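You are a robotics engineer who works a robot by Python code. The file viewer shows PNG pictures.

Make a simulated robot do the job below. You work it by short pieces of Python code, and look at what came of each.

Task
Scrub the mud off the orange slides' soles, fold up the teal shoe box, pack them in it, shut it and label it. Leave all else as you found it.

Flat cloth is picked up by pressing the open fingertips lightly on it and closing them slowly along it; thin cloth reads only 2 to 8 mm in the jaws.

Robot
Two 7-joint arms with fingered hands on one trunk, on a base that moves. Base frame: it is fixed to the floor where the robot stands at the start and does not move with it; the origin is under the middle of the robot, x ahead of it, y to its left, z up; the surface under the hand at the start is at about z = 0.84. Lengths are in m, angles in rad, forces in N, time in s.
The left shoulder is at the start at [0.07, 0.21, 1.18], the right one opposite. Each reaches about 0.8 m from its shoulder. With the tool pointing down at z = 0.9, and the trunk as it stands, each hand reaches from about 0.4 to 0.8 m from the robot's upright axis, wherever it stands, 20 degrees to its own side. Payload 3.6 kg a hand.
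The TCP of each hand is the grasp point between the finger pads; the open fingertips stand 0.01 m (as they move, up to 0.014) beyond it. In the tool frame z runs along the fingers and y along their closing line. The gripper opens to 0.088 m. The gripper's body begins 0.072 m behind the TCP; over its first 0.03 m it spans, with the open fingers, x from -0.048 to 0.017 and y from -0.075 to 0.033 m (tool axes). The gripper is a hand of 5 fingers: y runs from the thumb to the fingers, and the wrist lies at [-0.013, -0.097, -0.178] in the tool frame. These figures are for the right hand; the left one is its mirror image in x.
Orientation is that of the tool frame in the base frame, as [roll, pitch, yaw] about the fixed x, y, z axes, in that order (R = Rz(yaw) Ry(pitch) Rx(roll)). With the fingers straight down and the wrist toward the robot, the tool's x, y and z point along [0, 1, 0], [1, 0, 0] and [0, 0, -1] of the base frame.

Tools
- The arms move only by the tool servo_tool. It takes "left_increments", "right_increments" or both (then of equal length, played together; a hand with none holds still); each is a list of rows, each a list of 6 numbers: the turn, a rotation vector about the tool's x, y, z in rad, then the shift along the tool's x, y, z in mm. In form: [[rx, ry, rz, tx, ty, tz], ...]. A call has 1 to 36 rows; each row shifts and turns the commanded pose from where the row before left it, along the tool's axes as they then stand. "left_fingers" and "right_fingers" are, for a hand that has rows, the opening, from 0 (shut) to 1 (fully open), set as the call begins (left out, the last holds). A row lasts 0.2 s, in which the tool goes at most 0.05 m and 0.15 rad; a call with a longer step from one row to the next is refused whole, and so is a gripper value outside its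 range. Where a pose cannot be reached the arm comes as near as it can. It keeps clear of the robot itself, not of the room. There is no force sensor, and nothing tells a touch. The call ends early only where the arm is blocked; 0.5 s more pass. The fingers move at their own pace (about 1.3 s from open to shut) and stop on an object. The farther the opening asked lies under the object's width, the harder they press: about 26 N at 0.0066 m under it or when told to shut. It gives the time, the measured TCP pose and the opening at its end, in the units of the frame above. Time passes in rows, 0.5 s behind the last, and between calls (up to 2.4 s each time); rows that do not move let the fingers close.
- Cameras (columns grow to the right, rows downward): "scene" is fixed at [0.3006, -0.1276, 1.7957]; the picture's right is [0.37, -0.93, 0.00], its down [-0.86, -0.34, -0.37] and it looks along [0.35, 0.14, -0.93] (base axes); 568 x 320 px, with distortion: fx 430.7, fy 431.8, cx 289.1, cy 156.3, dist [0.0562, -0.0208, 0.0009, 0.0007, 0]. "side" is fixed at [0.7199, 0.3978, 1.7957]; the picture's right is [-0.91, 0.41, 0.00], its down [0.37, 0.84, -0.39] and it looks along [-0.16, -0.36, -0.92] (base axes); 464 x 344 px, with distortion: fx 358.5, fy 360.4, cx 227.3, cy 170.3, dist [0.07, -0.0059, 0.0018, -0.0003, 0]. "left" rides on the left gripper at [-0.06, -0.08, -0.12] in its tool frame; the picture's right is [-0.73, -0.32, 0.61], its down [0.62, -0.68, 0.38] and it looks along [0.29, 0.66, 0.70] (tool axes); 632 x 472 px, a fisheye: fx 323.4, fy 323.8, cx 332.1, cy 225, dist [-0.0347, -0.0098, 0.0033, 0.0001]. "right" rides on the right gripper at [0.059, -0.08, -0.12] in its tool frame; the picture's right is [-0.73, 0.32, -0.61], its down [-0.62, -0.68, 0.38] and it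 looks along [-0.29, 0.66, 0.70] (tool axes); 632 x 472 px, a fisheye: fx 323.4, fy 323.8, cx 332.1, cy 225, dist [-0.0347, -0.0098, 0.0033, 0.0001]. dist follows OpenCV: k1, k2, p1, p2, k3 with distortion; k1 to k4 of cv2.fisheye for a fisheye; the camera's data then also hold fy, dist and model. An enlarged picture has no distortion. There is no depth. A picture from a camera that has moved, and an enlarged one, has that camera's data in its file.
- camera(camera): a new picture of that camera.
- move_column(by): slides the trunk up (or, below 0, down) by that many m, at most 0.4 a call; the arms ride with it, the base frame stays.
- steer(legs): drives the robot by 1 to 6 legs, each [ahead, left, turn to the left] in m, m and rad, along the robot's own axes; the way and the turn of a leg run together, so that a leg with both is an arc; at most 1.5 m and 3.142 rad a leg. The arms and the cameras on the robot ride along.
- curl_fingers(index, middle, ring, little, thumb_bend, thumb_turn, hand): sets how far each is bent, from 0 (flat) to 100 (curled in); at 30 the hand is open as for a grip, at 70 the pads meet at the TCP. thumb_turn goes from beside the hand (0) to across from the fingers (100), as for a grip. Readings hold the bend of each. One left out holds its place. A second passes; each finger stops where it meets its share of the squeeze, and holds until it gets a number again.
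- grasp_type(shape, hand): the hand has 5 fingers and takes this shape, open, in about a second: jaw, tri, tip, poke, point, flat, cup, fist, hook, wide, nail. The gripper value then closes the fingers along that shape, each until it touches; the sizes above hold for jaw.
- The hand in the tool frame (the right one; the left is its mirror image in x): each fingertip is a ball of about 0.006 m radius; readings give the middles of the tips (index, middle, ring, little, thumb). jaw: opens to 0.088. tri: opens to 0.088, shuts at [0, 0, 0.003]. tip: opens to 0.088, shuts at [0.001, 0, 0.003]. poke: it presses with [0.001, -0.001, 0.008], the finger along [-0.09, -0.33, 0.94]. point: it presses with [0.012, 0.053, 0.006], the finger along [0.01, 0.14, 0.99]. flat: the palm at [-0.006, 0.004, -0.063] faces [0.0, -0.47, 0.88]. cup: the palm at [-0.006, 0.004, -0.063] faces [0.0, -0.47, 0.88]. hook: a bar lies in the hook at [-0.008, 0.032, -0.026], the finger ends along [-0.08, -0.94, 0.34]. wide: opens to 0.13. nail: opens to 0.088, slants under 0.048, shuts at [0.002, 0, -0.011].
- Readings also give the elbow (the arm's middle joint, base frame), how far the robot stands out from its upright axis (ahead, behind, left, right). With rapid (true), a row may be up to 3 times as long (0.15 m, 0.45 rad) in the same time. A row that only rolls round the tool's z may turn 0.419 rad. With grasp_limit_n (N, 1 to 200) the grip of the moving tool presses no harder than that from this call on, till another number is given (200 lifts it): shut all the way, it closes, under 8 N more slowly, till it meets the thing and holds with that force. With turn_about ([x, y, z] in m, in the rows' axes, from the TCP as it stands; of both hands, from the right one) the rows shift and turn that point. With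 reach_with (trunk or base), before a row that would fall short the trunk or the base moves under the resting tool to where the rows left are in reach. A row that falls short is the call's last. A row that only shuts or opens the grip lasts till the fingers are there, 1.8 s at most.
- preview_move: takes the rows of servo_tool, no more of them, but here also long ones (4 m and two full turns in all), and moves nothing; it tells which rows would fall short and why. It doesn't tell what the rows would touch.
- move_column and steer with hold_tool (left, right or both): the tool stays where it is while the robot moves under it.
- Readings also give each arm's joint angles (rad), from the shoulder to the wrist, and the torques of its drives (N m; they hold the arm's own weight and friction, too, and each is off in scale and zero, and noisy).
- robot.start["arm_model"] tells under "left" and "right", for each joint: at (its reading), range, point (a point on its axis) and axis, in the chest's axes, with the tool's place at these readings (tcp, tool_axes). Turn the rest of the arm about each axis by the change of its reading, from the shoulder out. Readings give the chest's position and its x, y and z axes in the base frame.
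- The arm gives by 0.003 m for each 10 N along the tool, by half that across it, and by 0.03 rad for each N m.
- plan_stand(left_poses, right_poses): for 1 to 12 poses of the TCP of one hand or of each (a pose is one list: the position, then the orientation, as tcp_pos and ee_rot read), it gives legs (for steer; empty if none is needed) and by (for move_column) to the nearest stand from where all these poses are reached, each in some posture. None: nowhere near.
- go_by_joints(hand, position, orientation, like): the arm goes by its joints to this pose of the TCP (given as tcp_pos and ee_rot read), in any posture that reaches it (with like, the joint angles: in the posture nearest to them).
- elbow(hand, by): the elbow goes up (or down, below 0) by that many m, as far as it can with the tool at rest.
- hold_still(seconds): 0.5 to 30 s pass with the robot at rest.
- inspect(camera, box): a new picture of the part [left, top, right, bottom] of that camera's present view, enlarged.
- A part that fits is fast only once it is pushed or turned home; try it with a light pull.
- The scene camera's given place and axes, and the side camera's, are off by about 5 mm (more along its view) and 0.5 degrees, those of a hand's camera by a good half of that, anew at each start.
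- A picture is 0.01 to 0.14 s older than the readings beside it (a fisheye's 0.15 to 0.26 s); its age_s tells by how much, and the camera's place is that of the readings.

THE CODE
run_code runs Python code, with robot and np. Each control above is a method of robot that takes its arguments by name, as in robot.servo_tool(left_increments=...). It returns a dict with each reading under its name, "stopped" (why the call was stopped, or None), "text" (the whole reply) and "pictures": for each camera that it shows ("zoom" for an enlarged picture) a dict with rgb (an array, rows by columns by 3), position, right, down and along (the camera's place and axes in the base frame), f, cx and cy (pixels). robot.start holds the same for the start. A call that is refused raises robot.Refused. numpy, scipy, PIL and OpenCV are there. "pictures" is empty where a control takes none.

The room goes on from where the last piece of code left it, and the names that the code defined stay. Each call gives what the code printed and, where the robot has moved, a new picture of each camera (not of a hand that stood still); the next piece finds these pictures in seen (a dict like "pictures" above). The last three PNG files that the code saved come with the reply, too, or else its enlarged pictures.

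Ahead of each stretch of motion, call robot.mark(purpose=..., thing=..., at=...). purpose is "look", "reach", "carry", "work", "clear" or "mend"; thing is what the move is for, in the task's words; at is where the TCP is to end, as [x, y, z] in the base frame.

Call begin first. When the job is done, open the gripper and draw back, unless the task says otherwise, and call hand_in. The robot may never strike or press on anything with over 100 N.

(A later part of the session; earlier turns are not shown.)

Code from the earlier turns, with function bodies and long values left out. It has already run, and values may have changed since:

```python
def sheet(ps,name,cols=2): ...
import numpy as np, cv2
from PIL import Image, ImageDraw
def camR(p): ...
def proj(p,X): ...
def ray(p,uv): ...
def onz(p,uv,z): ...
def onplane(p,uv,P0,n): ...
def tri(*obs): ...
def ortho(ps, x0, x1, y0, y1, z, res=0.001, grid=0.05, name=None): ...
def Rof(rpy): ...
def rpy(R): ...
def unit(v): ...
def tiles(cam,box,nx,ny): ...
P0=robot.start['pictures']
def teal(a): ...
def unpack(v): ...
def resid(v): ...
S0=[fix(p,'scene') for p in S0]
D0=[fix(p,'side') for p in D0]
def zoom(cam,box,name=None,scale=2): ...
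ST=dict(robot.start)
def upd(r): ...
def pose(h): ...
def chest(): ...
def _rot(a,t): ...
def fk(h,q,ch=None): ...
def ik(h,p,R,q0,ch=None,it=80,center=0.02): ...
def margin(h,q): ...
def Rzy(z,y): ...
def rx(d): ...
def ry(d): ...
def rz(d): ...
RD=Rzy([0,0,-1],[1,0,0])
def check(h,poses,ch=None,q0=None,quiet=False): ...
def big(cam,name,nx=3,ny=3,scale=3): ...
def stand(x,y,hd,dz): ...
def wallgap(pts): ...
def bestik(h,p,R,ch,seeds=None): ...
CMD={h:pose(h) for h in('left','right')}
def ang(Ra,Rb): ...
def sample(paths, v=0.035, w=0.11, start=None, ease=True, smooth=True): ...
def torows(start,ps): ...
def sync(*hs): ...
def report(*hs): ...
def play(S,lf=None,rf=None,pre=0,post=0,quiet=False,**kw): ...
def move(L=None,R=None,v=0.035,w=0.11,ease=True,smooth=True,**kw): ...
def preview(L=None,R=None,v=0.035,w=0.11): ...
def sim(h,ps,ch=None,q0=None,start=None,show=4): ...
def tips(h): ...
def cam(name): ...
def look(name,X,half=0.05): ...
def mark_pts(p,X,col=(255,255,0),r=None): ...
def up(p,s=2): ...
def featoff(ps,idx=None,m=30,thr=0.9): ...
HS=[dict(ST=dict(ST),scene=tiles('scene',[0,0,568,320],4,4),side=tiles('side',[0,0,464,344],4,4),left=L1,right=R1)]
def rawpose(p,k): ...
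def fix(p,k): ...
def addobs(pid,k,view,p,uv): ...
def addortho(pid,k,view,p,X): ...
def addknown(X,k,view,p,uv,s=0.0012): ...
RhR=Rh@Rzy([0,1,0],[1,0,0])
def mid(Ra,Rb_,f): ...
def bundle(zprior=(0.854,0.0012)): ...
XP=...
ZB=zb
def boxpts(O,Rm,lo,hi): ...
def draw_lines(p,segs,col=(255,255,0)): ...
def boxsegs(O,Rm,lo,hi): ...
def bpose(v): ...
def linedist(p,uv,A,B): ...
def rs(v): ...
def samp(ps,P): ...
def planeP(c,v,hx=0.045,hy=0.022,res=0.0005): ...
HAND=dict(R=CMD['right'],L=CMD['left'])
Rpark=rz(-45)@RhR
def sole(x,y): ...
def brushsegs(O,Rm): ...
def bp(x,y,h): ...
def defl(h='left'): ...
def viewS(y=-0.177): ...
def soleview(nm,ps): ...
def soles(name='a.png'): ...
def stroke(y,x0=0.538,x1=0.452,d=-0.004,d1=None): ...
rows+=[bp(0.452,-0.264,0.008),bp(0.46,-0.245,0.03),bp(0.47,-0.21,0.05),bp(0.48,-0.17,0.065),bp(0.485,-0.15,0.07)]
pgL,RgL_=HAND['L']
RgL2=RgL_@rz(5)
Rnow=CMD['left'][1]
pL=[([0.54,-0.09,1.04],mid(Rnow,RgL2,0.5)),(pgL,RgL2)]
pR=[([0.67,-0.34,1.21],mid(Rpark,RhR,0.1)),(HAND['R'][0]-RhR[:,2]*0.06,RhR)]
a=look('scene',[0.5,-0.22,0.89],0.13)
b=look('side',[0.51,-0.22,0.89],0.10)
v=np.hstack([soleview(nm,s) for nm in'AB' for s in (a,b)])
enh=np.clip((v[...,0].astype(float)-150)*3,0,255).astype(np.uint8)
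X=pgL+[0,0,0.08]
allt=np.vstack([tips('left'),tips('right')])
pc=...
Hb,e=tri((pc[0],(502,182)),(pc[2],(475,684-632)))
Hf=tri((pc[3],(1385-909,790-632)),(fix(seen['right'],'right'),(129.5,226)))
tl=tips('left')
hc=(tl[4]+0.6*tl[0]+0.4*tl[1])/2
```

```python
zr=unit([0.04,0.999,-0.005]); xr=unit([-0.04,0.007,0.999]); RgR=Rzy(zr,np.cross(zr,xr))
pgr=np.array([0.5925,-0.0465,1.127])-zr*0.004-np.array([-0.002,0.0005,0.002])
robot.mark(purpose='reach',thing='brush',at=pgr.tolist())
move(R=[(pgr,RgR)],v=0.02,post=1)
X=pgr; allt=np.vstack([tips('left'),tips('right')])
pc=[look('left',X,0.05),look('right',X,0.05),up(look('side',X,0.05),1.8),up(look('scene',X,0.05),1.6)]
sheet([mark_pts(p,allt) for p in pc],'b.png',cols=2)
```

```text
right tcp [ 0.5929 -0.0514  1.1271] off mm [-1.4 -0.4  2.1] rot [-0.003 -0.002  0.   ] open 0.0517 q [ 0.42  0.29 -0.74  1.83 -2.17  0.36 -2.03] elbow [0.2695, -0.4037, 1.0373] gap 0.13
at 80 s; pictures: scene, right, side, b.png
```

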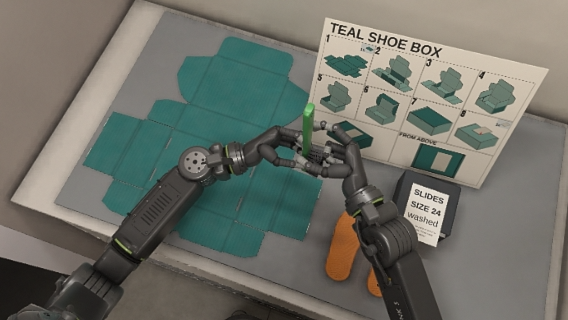

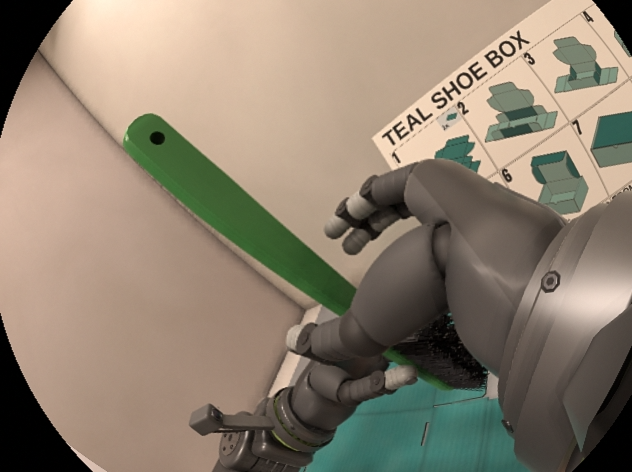

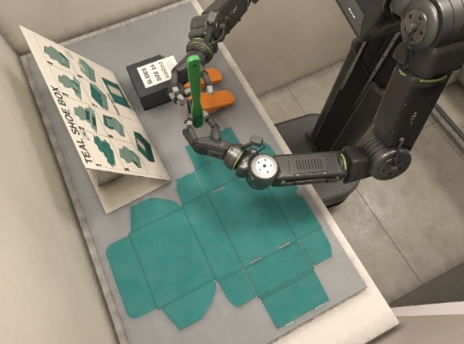

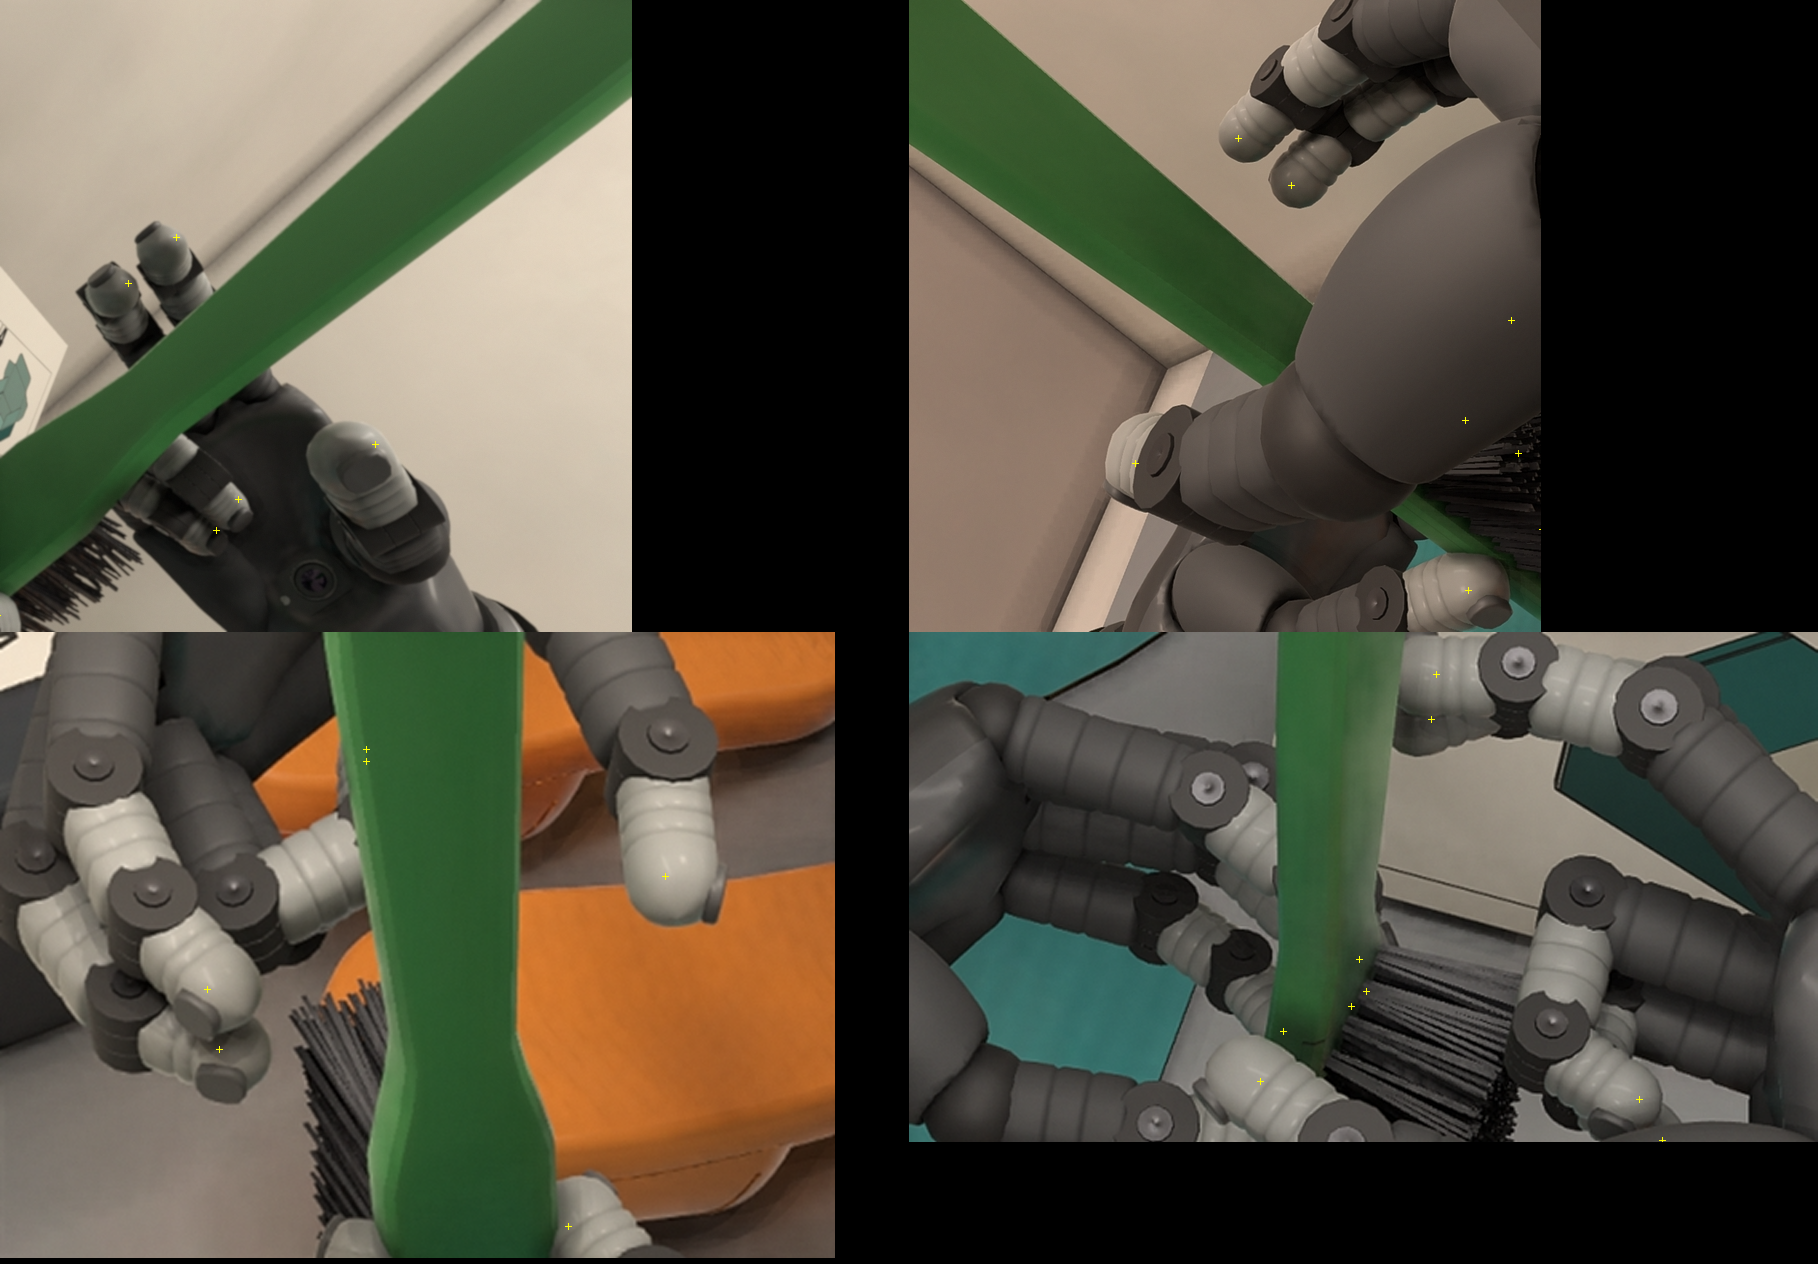

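```python
move(R=[(pgr,RgR)],rf=0.0,post=3,grasp_limit_n=22); print(ST['right_fingertips'],ST['right_bend'])
allt=np.vstack([tips('left'),tips('right')])
pc=[look('left',X,0.05),look('right',X,0.05),up(look('side',X,0.05),1.8),up(look('scene',X,0.05),1.6)]
sheet([mark_pts(p,allt) for p in pc],'b.png',cols=2)
```

```text
right tcp [ 0.593  -0.0514  1.1273] off mm [-1.3 -0.4  2.3] rot [-0.003 -0.002  0.   ] open 0.0133 q [ 0.42  0.29 -0.73  1.83 -2.17  0.36 -2.03] elbow [0.2695, -0.4037, 1.0373] gap 0.13
[[0.0082, 0.0116, 0.0031], [-0.009, 0.0118, 0.0034], [-0.0215, -0.0057, -0.0523], [-0.0305, -0.0059, -0.057], [-0.0001, -0.0139, 0.0017]] [65.0, 65.0, 100.0, 100.0, 62.0, 100.0]
at 82 s; pictures: scene, right, side, b.png
```

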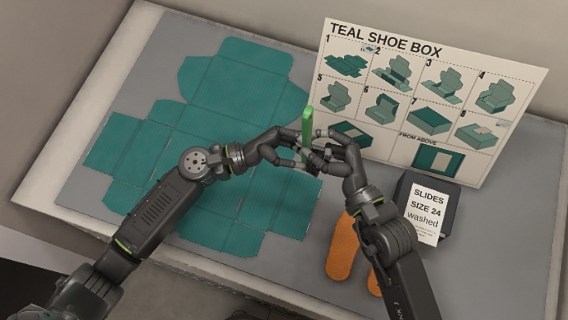

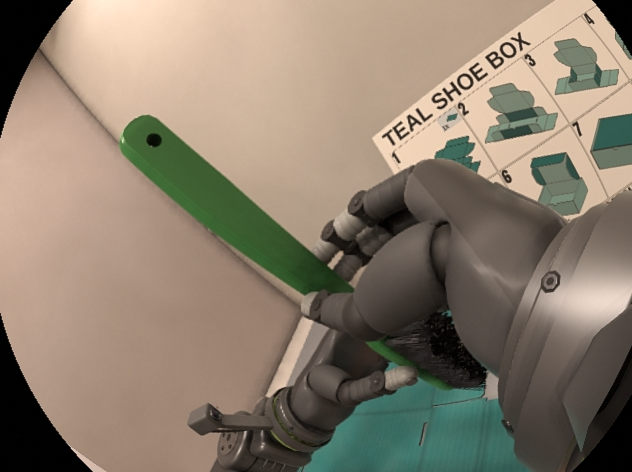

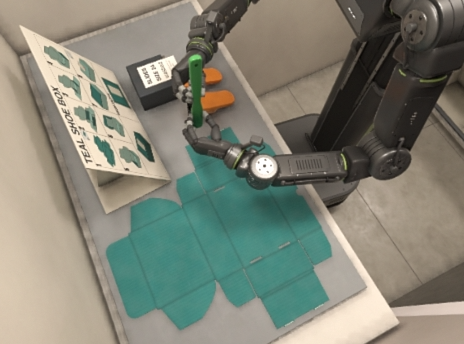

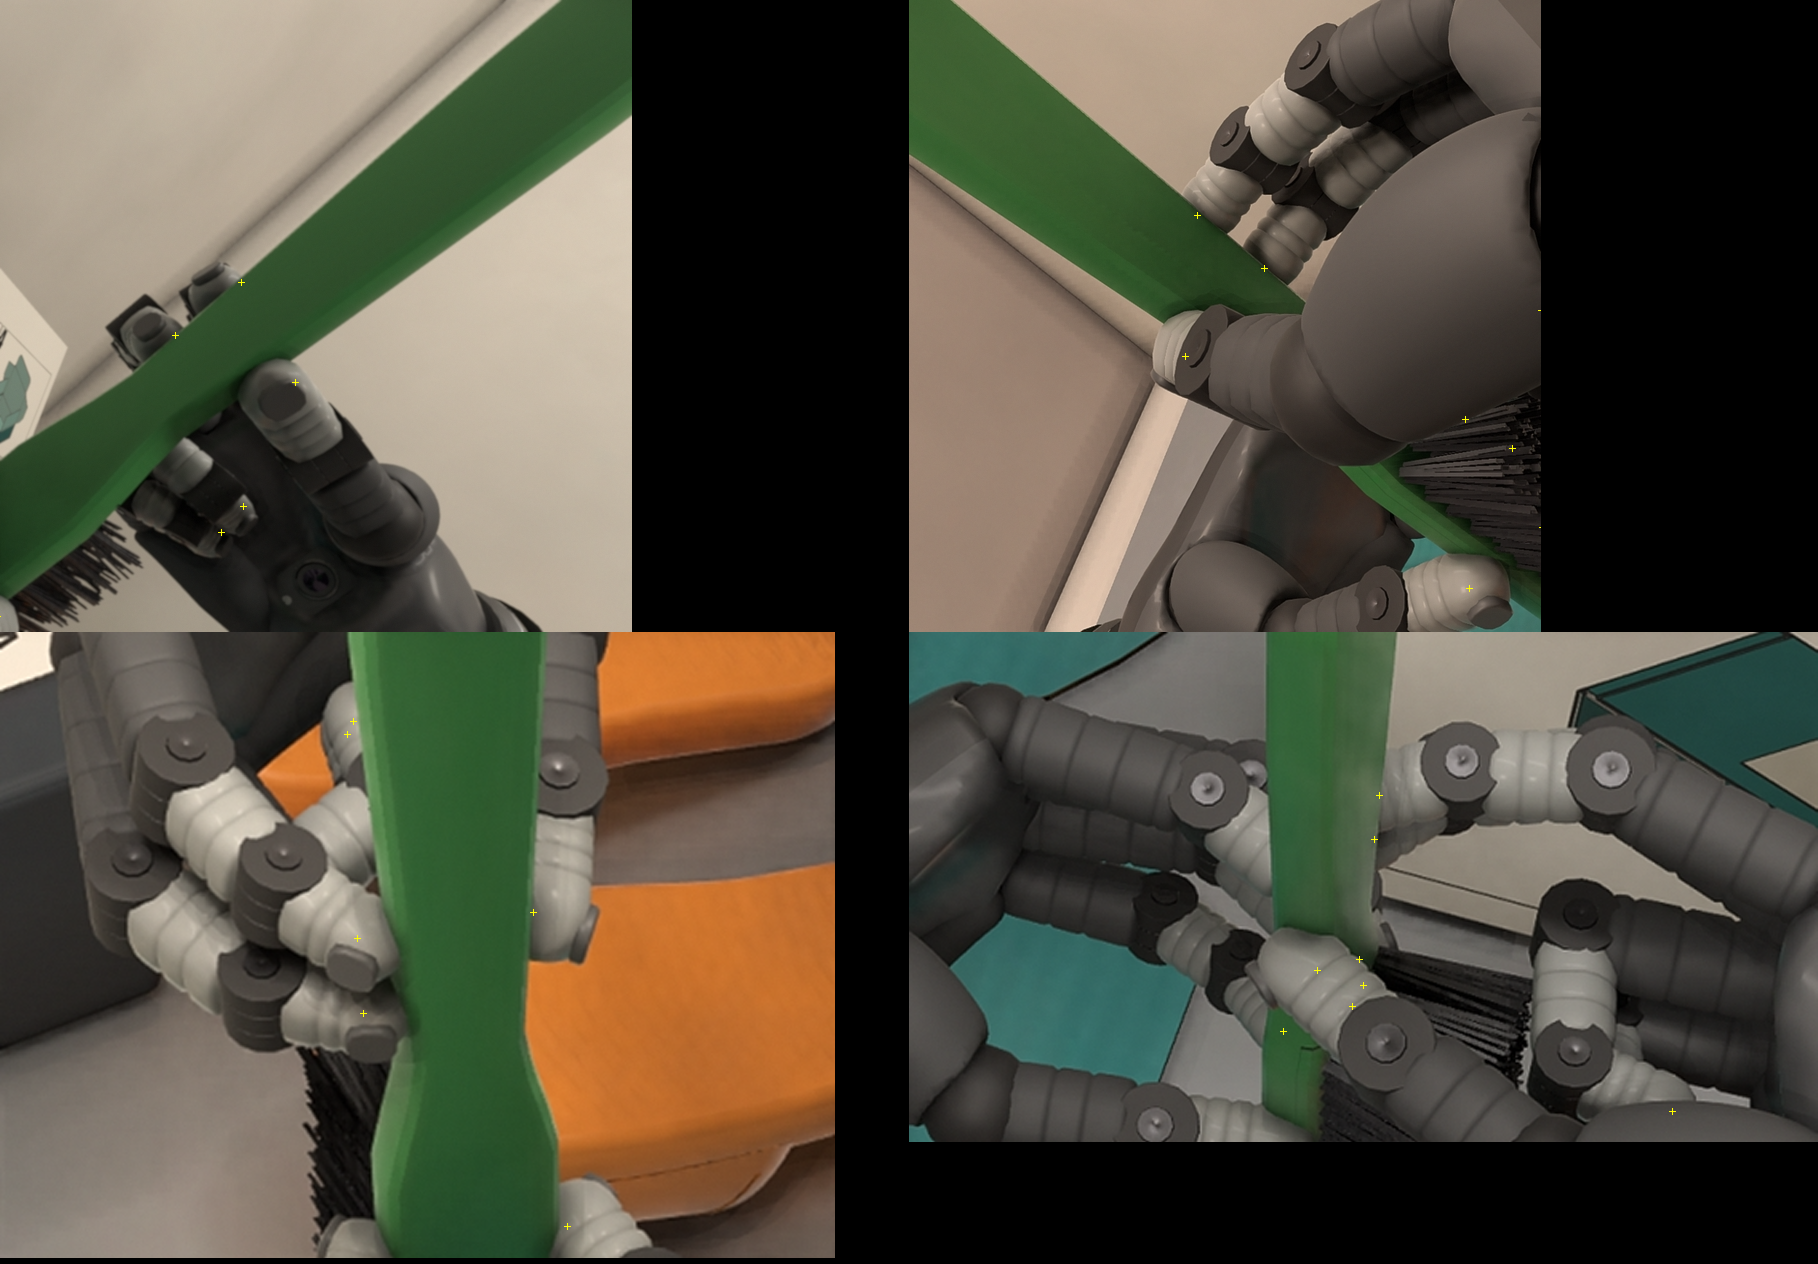

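```python
Rput=rx(-1.5)@ry(-1.5)@rz(2.6)@Rzy([0,0,-1],[0,-1,0]); pput=np.array([0.660,-0.479,0.8600])
pl0,Rl0=CMD['left']
robot.mark(purpose='clear',thing='brush',at=(pl0-Rl0[:,2]*0.045).tolist())
move(L=[(pl0-Rl0[:,2]*0.045,Rl0)],lf=0.6,pre=2,v=0.025,ease=False)
RLd=rz(-25)@RD
pR=[([0.64,-0.21,1.11],mid(RgR,Rput,0.38)),([0.655,-0.37,1.07],mid(RgR,Rput,0.72)),(pput+[0,0,0.15],Rput)]
pL=[([0.59,0.08,1.08],mid(Rl0,RLd,0.38)),([0.57,0.14,1.10],mid(Rl0,RLd,0.72)),([0.55,0.18,1.11],RLd)]
sim('right',pR,show=3); preview(L=pL,R=pR);
```

```text
left tcp [ 0.6029 -0.0002  1.0515] off mm [-1.9 -1.6  1.4] rot [ 0.003 -0.004 -0.004] open 0.0527 q [ 0.03  0.44 -0.06  1.67  2.05 -0.77 -0.01] elbow [0.2207, 0.2253, 1.0243] gap 0.10
   right [ 0.614 -0.105  1.123] e 0.000 0.00 m 0.38 g 0.14 [ 0.37  0.24 -0.52  1.93 -2.48  0.75 -1.79]
   right [ 0.633 -0.171  1.115] e 0.000 0.00 m 0.22 g 0.15 [ 0.47  0.35 -0.51  2.   -2.64  1.08 -1.52]
   right [ 0.644 -0.242  1.105] e 0.000 0.00 m 0.16 g 0.07 [ 0.78  0.65 -0.81  1.98 -2.57  1.25 -1.16]
   right [ 0.652 -0.319  1.086] e 0.000 0.00 m 0.12 g 0.03 [ 1.27  0.84 -1.36  1.88 -2.35  1.29 -0.91]
   right [ 0.656 -0.389  1.062] e 0.000 0.00 m 0.13 g 0.04 [ 1.69  0.77 -1.92  1.7  -2.1   1.28 -0.81]
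   right [ 0.659 -0.451  1.029] e 0.000 0.00 m 0.11 g 0.08 [ 1.8   0.57 -2.26  1.41 -1.85  1.3  -0.83]
   right [ 0.66  -0.479  1.01 ] e 0.000 0.00 m 0.08 g 0.11 [ 1.76  0.46 -2.36  1.22 -1.75  1.34 -0.89]
right worst err 0.000 0.00 margin 0.08 gap 0.03
20 rows; every row is in reach
at 85 s; pictures: scene, left, side
```

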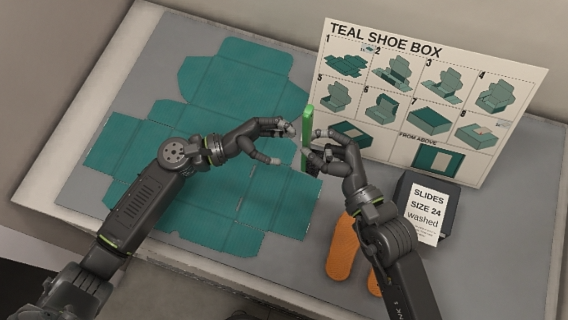

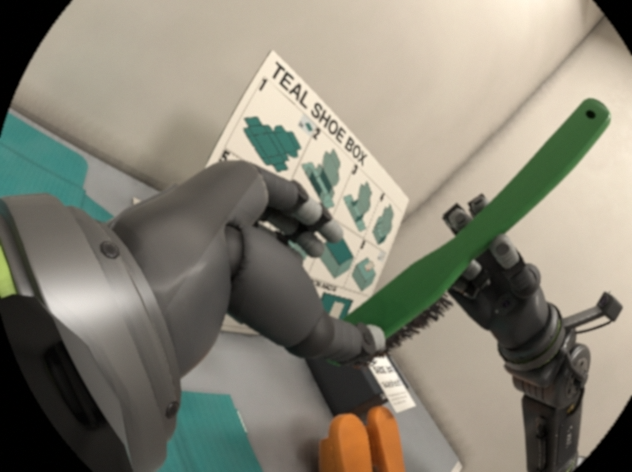

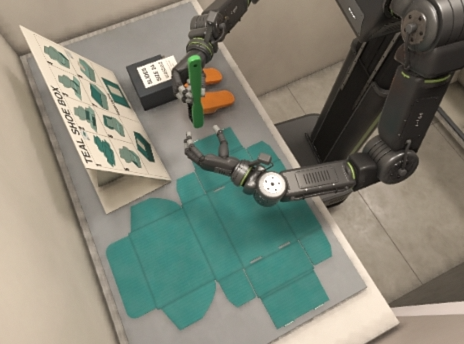

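```python
pR=[([0.665,-0.21,1.11],mid(RgR,Rput,0.38)),([0.675,-0.37,1.07],mid(RgR,Rput,0.72)),(pput+[0,0,0.15],Rput)]
preview(L=pL,R=pR)
robot.mark(purpose='carry',thing='brush',at=pput.tolist())
move(L=pL,R=pR,lf=1.0)
def column(by,**kw):
    r=upd(robot.move_column(by=by,**kw))
    for h in CMD:
        if kw.get('hold_tool') not in(h,'both'): CMD[h]=(CMD[h][0]+[0,0,by],CMD[h][1])
    report()
pp=[look('right',pose('right')[0],0.09),up(look('scene',pose('right')[0],0.13),1.6)]; sheet(pp,'a.png')
```

```text
20 rows; every row is in reach
left tcp [0.5491 0.1781 1.1115] off mm [-0.9 -1.9  1.5] rot [-0.004 -0.003  0.005] open 0.083 q [-0.18  1.42  0.23  2.23  1.28 -1.08  0.33] elbow [0.2222, 0.3994, 1.2562] gap 0.07
right tcp [ 0.6582 -0.48    1.0118] off mm [-1.8 -1.   1.8] rot [ 0.003 -0.003 -0.001] open 0.013 q [ 1.7   0.54 -2.21  1.26 -1.87  1.42 -0.89] elbow [0.3921, -0.4842, 1.3203] gap 0.09
at 90 s; pictures: scene, right, left, side, a.png
```

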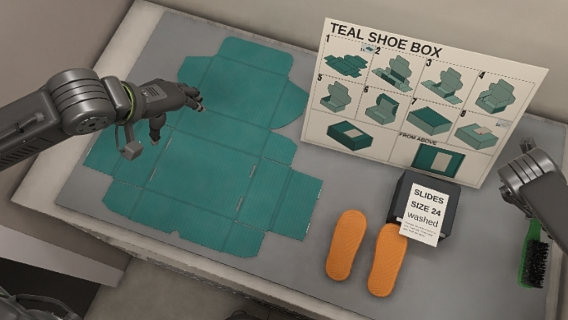

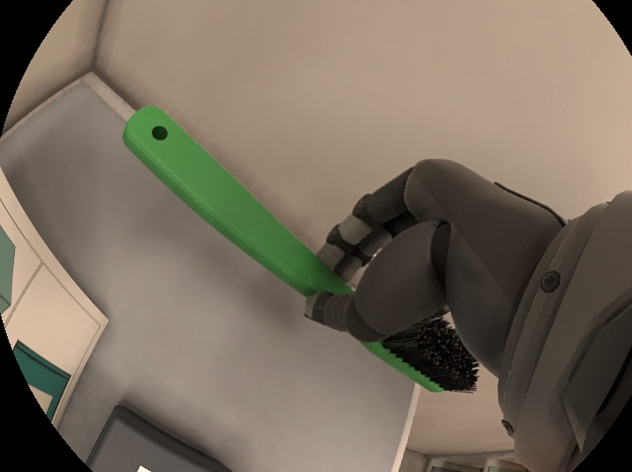

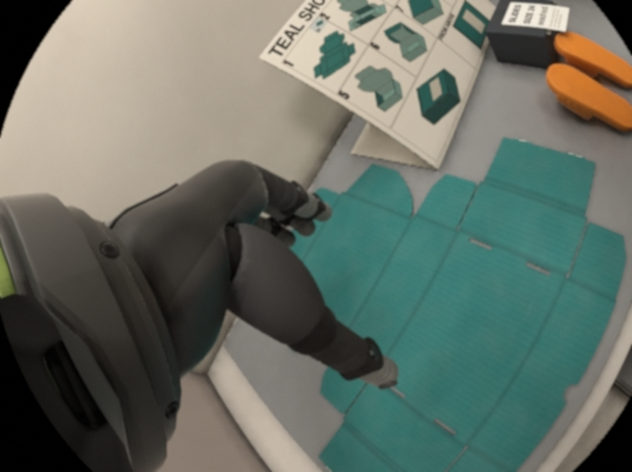

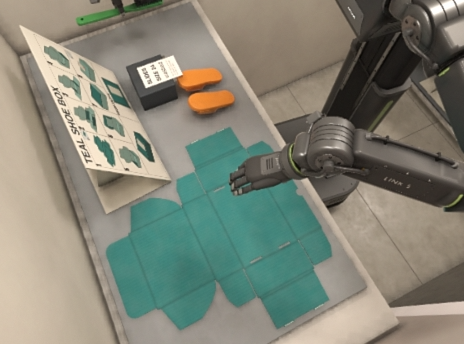

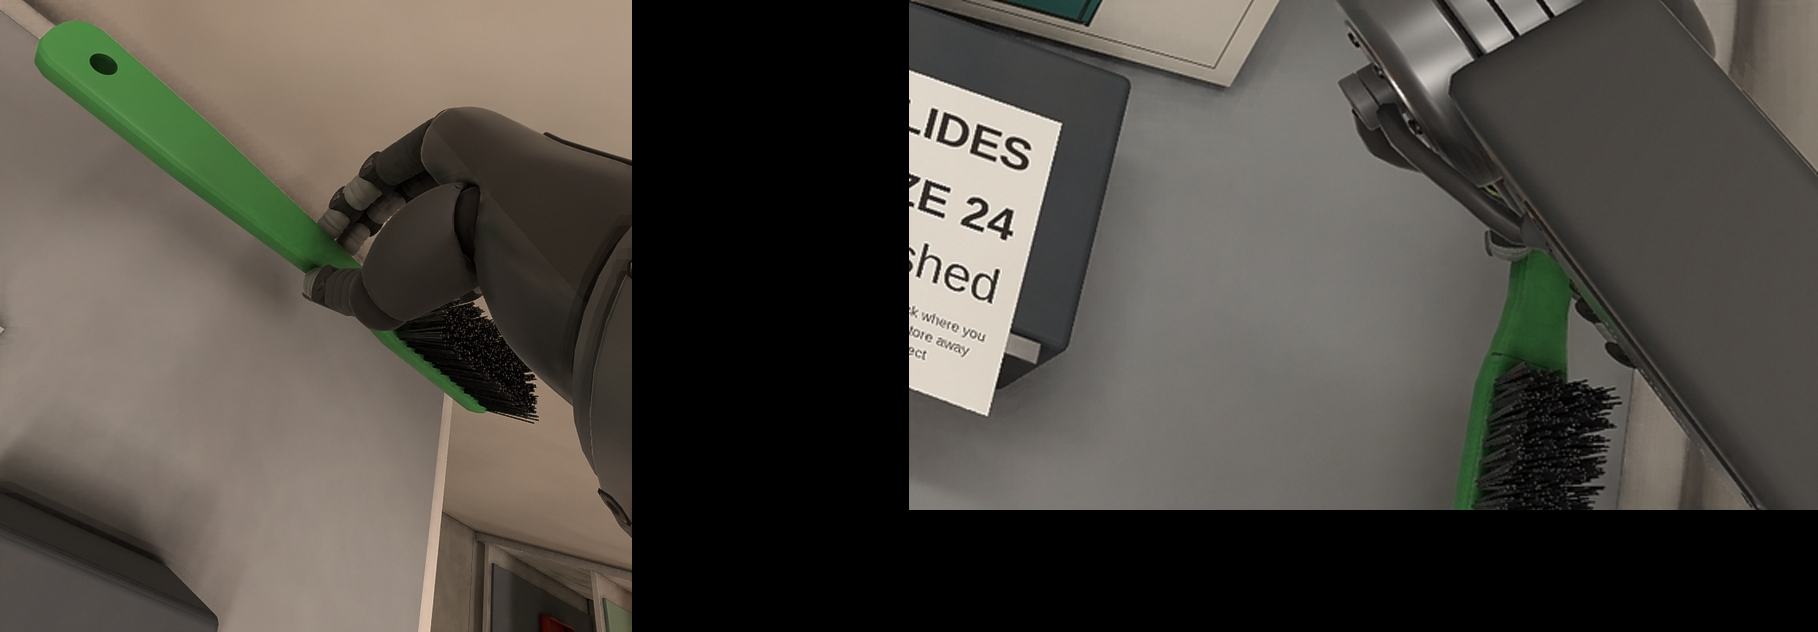

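```python
column(-0.11)
move(R=[(pput+[0,0,0.002],Rput)],v=0.009); print(ST['right_joint torques'],ST['right_bend'])
robot.mark(purpose='clear',thing='brush',at=(pput+[0,0,0.05]).tolist())
move(R=[(pput+[-0.003,0,0.06],Rput)],rf=0.5,pre=3,v=0.02)
a=look('scene',[0.62,-0.42,0.86],0.17); b=look('side',[0.65,-0.45,0.86],0.17)
Image.fromarray(np.hstack([ortho(v,0.50,0.82,-0.56,-0.38,0.863,res=0.0006,grid=0.05) for v in (S0,a,D0,b)])).save('a.png')
```

```text
left tcp [0.548  0.1792 1.0015] off mm [-2.  -0.8  1.5] rot [-0.004 -0.003  0.005] open 0.083 q [-0.2   1.42  0.25  2.23  1.28 -1.07  0.33] elbow [0.2246, 0.4, 1.1453] gap 0.07
right tcp [ 0.6579 -0.4788  0.9023] off mm [-2.1  0.2  2.3] rot [ 0.003 -0.003  0.   ] open 0.013 q [ 1.72  0.52 -2.24  1.27 -1.84  1.4  -0.89] elbow [0.3938, -0.4807, 1.213] gap 0.10
right tcp [ 0.6576 -0.4797  0.8649] off mm [-2.4 -0.7  2.9] rot [ 0.003 -0.001  0.   ] open 0.0127 q [ 1.66  0.48 -2.29  1.21 -1.83  1.33 -0.86] elbow [0.4026, -0.4703, 1.1922] gap 0.11
[17.15, -0.95, 4.39, -3.06, -0.54, 0.26, -0.01] [66.0, 64.0, 100.0, 100.0, 62.0, 100.0]
right tcp [ 0.6561 -0.4793  0.9203] off mm [-0.9 -0.3  0.3] rot [ 0.003 -0.005 -0.001] open 0.044 q [ 1.81  0.52 -2.31  1.31 -1.78  1.4  -0.89] elbow [0.3926, -0.478, 1.2329] gap 0.10
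at 96 s; pictures: scene, right, left, side, a.png
```

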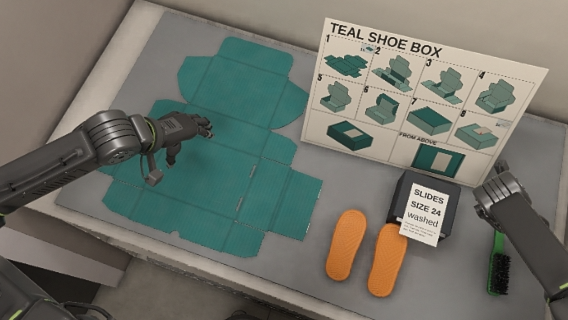

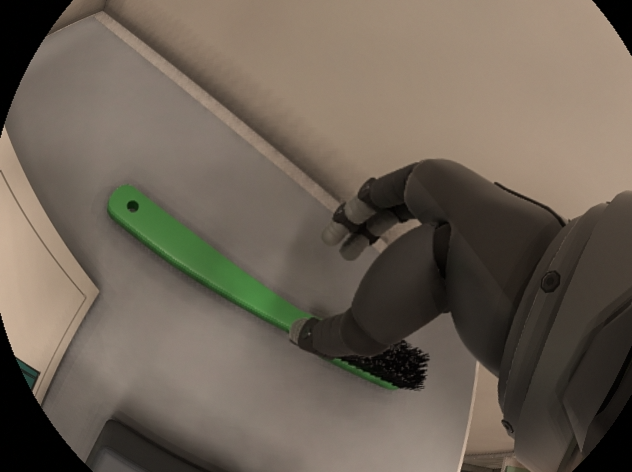

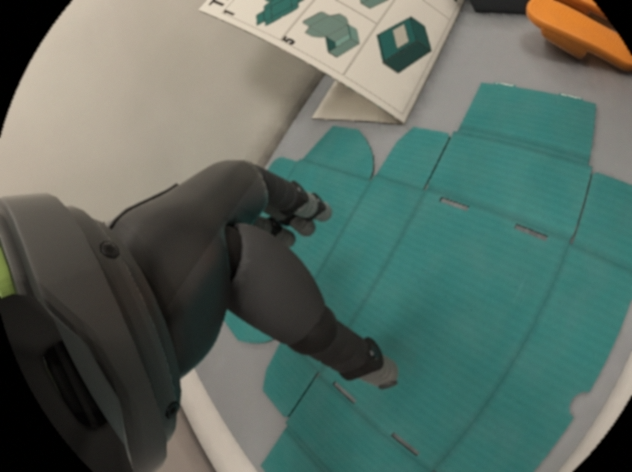

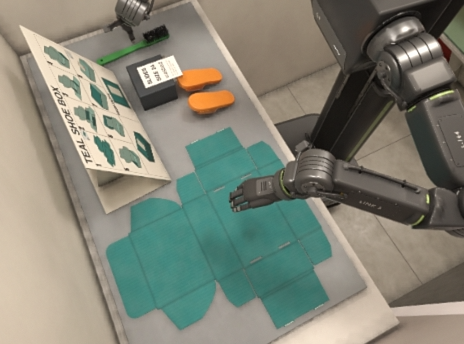

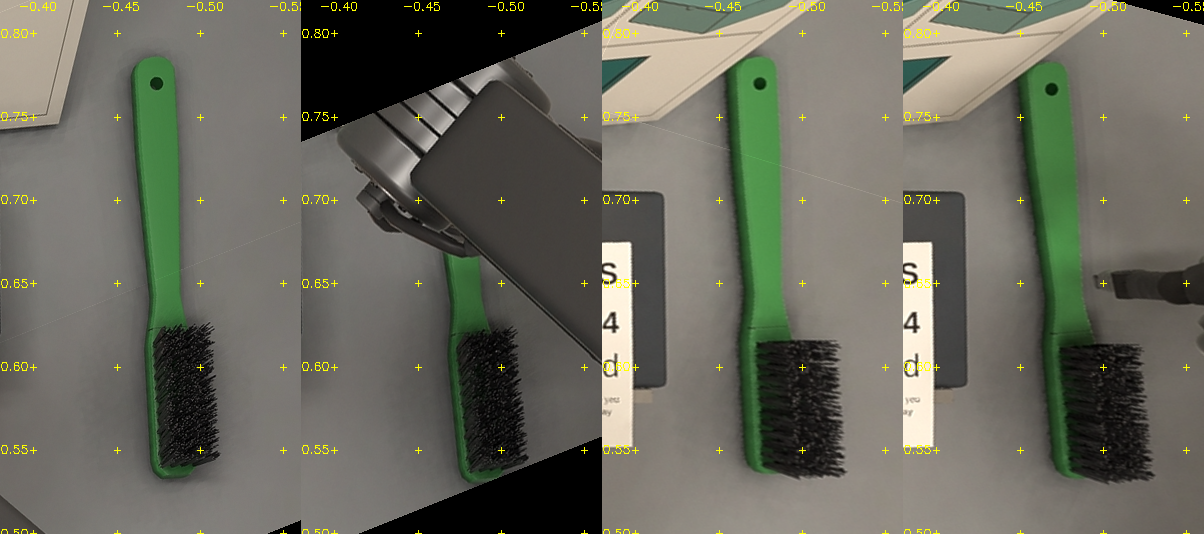

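```python
sl=np.array([XP[('b',i)] for i in range(4)]); BO=sl.mean(0); BO[2]=ZB
dv=(sl[0]+sl[1]-sl[2]-sl[3]); BYAW=np.degrees(np.arctan2(-dv[0],dv[1])); print(BO,BYAW,np.degrees(np.arctan2(*(sl[0]+sl[2]-sl[1]-sl[3])[[1,0]])))
def boxview(ps,u0,u1,v0,v1,w=0,res=0.0004,grid=0.02,O=None,yaw=None):
    O=BO if O is None else O; yaw=BYAW if yaw is None else yaw
    us=np.arange(u1,u0,-res); vs=np.arange(v1,v0,-res); U_,V_=np.meshgrid(us,vs,indexing='ij')
    P=np.stack([U_,V_,np.full_like(U_,w)],-1)@rz(yaw).T+O
    im=np.nan_to_num(samp(ps,P)).astype(np.uint8).copy()
    if grid:
        for gu in np.arange(np.ceil(u0/grid)*grid,u1,grid):
            for gv in np.arange(np.ceil(v0/grid)*grid,v1,grid): cv2.drawMarker(im,(int(round((v1-gv)/res)),int(round((u1-gu)/res))),(255,255,0),cv2.MARKER_CROSS,5,1)
            cv2.putText(im,'%d'%round(gu*1000),(0,int((u1-gu)/res)+4),0,0.35,(255,255,0),1)
        for gv in np.arange(np.ceil(v0/grid)*grid,v1,grid): cv2.putText(im,'%d'%round(gv*1000),(int((v1-gv)/res)-12,10),0,0.35,(255,255,0),1)
    return im
Image.fromarray(boxview(HS[0]['scene']+D0,-0.17,0.40,-0.29,0.29,res=0.0004)).save('a.png'); cam('scene');
```

```text
[0.55   0.1817 0.8548] 2.483831788250697 2.26888460701158
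at 96 s; pictures: a.png
```

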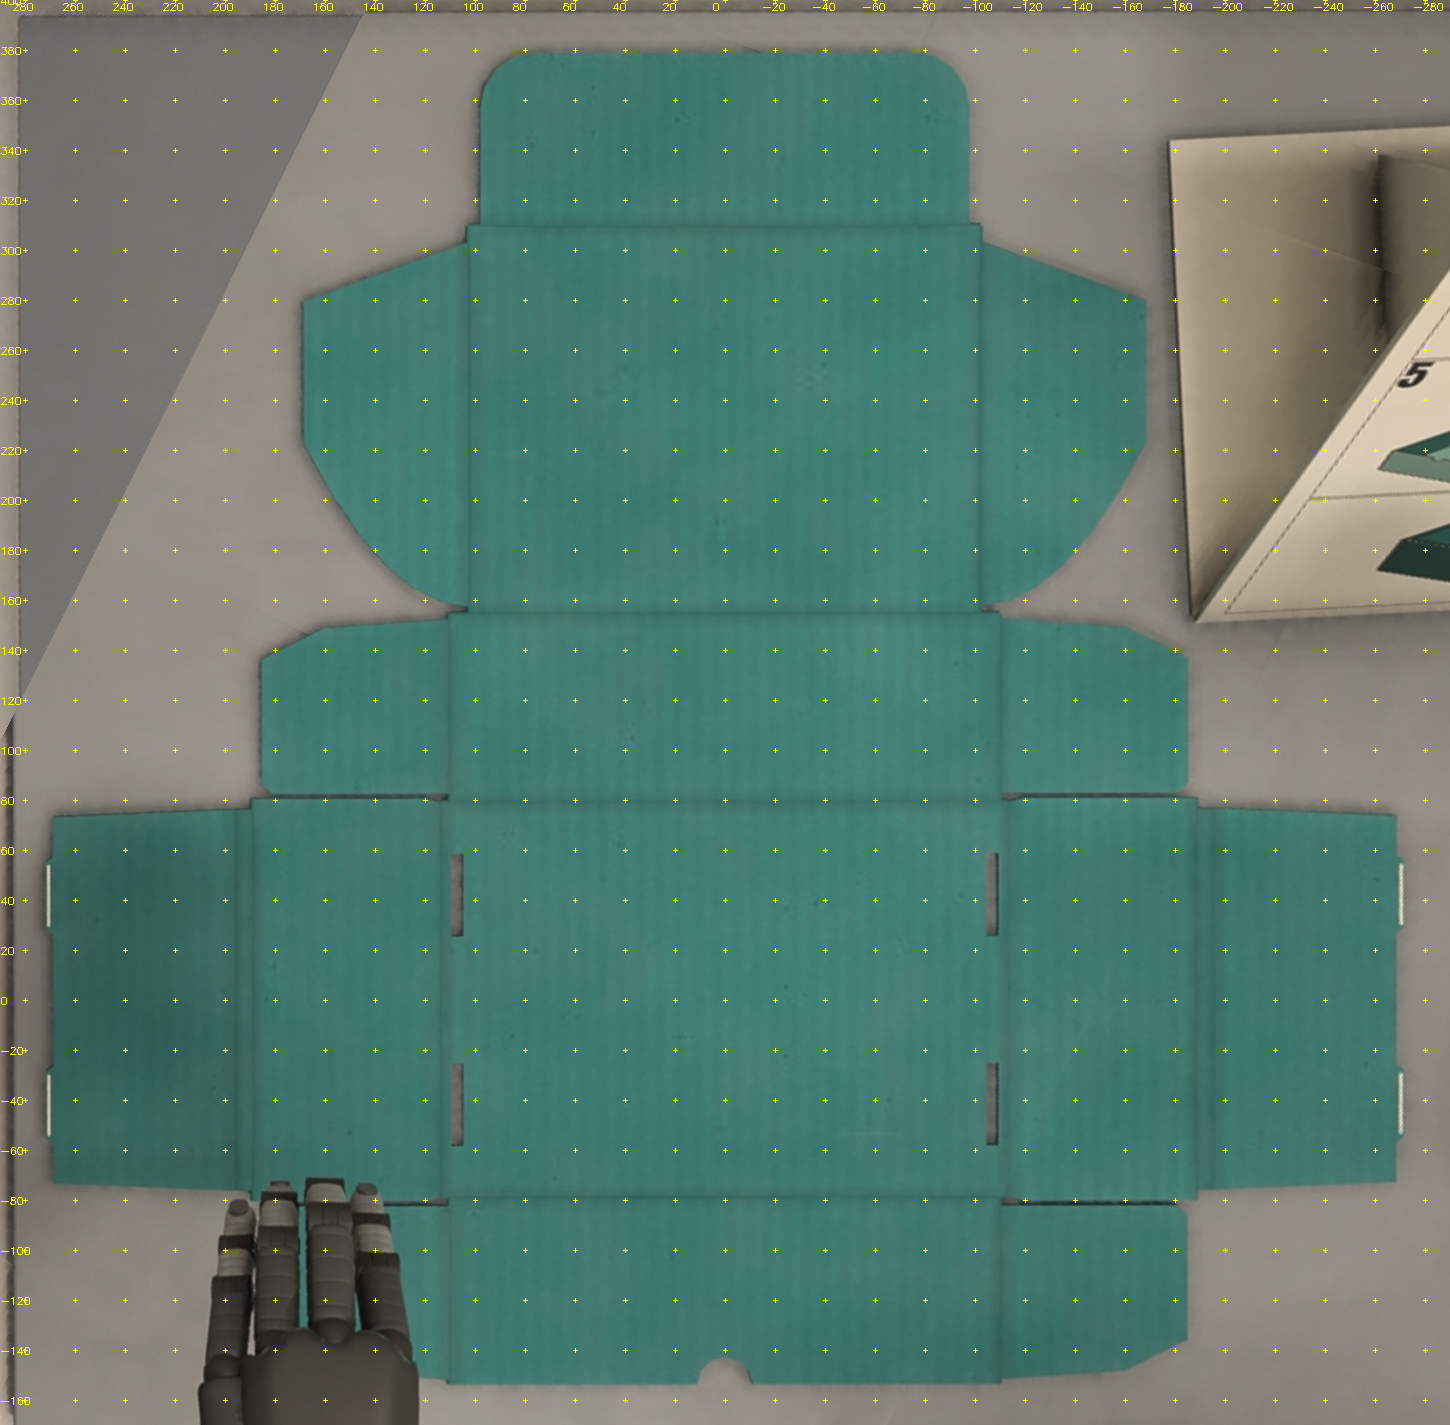

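```python
pl0_=fix(dict(P0['left']),'left')
for z in(0.1,0.2,0.3): print(z,[onz(pl0_,u,z) for u in[(598,385),(630,350),(600,420)]])
ps=[zoom('scene',[60,215,200,320]),zoom('scene',[170,250,330,320]),zoom('side',[240,90,370,210]),zoom('side',[340,250,420,330])]
sheet([up(p,1.5) for p in ps],'a.png'); PSX=[up(p,1.5) for p in ps]
print(ST['stands out'])
```

```text
0.1 [array([0.1848, 0.1741, 0.1   ]), array([0.1996, 0.0319, 0.1   ]), array([0.0759, 0.2162, 0.1   ])]
0.2 [array([0.2029, 0.1842, 0.2   ]), array([0.2163, 0.0556, 0.2   ]), array([0.1044, 0.2223, 0.2   ])]
0.3 [array([0.221 , 0.1944, 0.3   ]), array([0.2329, 0.0794, 0.3   ]), array([0.1329, 0.2285, 0.3   ])]
[0.666, 0.267, 0.586, 0.421]
at 96 s; pictures: a.png
```

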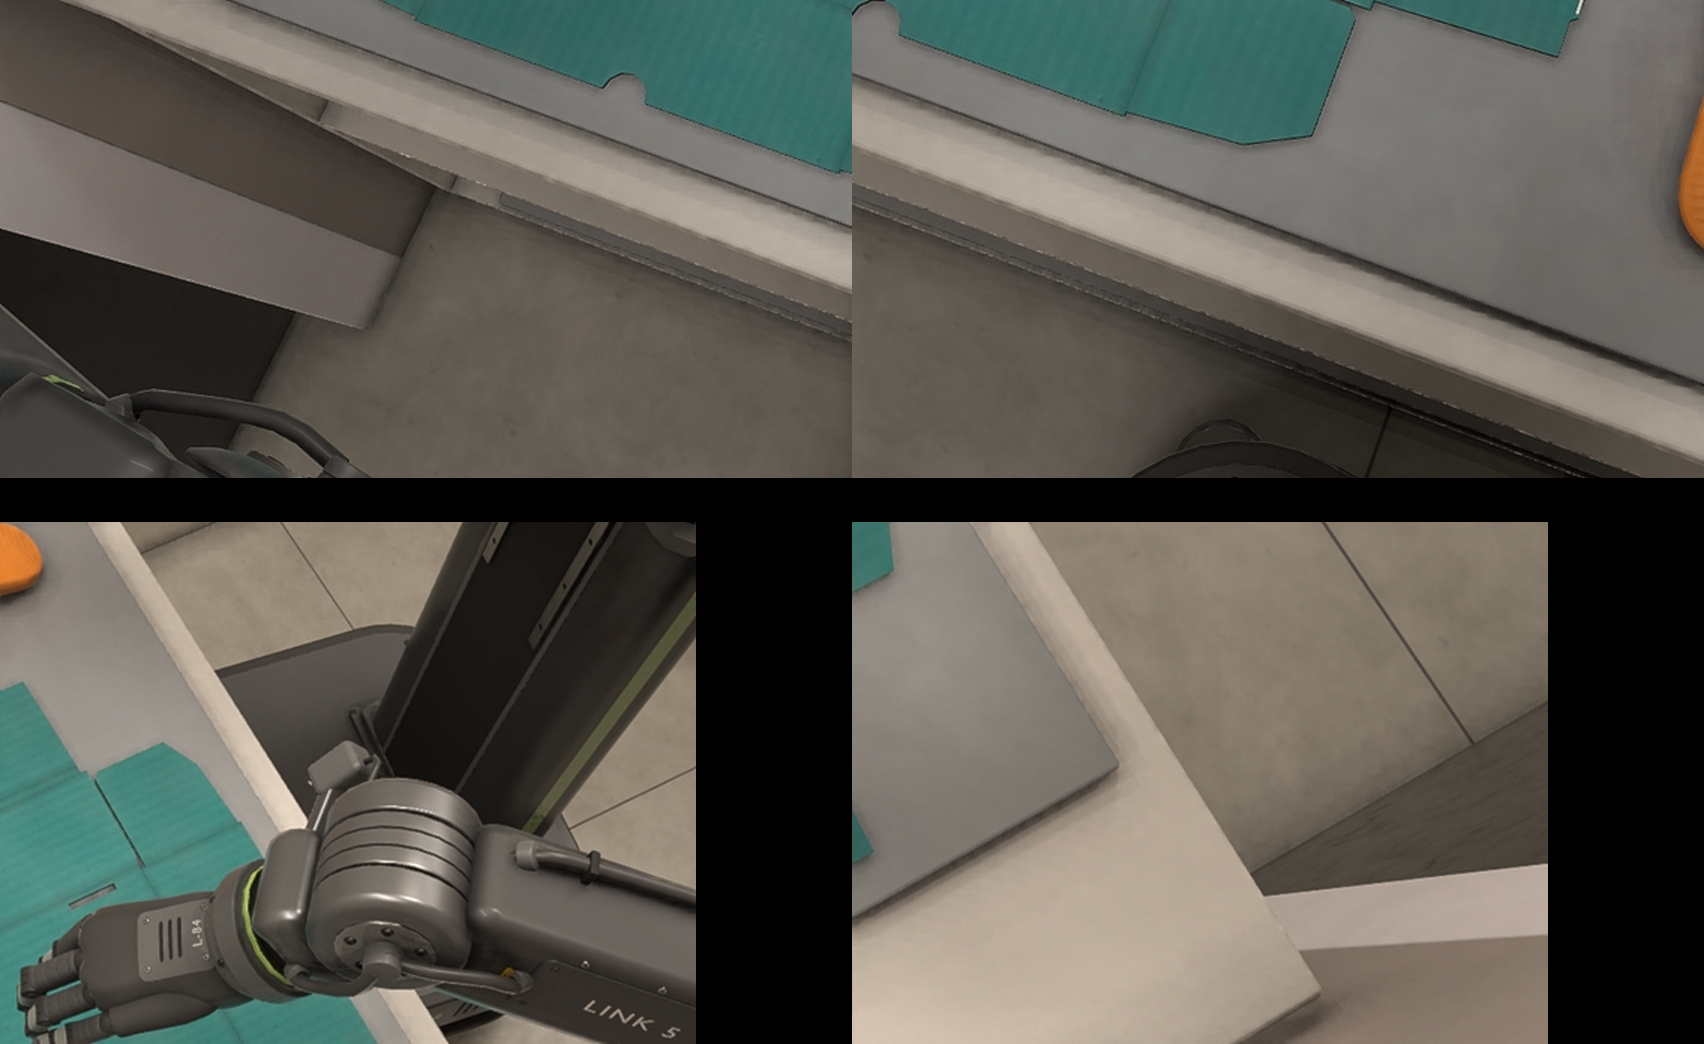

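```python
robot.mark(purpose='reach',thing='teal shoe box',at=[0.39,0.13,0.90])
column(0.10)
x_,y_,hd=ST['robot x, y, heading']; tx,ty,th=0.078,-0.045,0.15
d=rz(-np.degrees(hd+(th-hd)/2))[:2,:2]@np.array([tx-x_,ty-y_])
r=upd(robot.steer(legs=[[float(d[0]),float(d[1]),float(th-hd)]])); print(r['robot x, y, heading']); sync(); report()
def B(u,v,w=0): return BO+rz(BYAW)@np.array([u,v,w])/1000.
RB=lambda R: rz(BYAW)@R
for R_ in (RB(rz(20)@RD),RB(rz(20)@ry(-20)@RD),RB(ry(-20)@RD)):
    sim('right',[([0.58,-0.1,1.03],mid(CMD['right'][1],R_,0.55)),(B(-170,-40,60),R_),(B(-150,-40,0),R_)],show=0)
    preview(R=[([0.58,-0.1,1.03],mid(CMD['right'][1],R_,0.55)),(B(-170,-40,60),R_),(B(-150,-40,0),R_)])
```

```text
left tcp [0.5484 0.1786 1.0993] off mm [-1.6 -1.4 -0.7] rot [-0.003 -0.002  0.005] open 0.083 q [-0.19  1.42  0.22  2.23  1.27 -1.07  0.33] elbow [0.2251, 0.3994, 1.245] gap 0.07
right tcp [ 0.6552 -0.4809  1.022 ] off mm [-1.8 -1.9  2. ] rot [ 0.003 -0.005 -0.001] open 0.044 q [ 1.79  0.52 -2.3   1.3  -1.79  1.4  -0.88] elbow [0.3903, -0.4809, 1.3334] gap 0.10
[0.0752, -0.0436, 0.153]
left tcp [0.4543 0.346  1.0995] off mm [0. 0. 0.] rot [0. 0. 0.] open 0.083 q [-0.19  1.42  0.23  2.23  1.28 -1.07  0.32] elbow [0.0884, 0.4774, 1.2437] gap 0.02
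right tcp [ 0.7254 -0.2638  1.0232] off mm [0. 0. 0.] rot [0. 0. 0.] open 0.044 q [ 1.79  0.52 -2.3   1.31 -1.79  1.4  -0.88] elbow [0.4678, -0.3338, 1.3336] gap 0.24
right worst err 0.000 0.00 margin 0.07 gap 0.12
21 rows; every row is in reach
right worst err 0.026 0.15 margin 0.00 gap 0.16
21 rows; right hand would fall short: row 15, 16, 17, 18, 19 (row 15: the arm would meet the robot's body; short by 0.033 m and 0.07 rad; another posture of the arm reaches the last pose; with reach_with the robot looks for a place from which the rows are in reach)
right worst err 0.065 0.27 margin 0.00 gap 0.07
19 rows; right hand would fall short: row 12, 13, 14, 15, 16, 17 (row 12: the arm would meet the robot's body; short by 0.023 m and 0.035 rad; the last pose is in reach with the trunk moved by -0.4 m; with reach_with the robot looks for a place from which the rows are in reach)
at 100 s; pictures: scene, right, left, side
```

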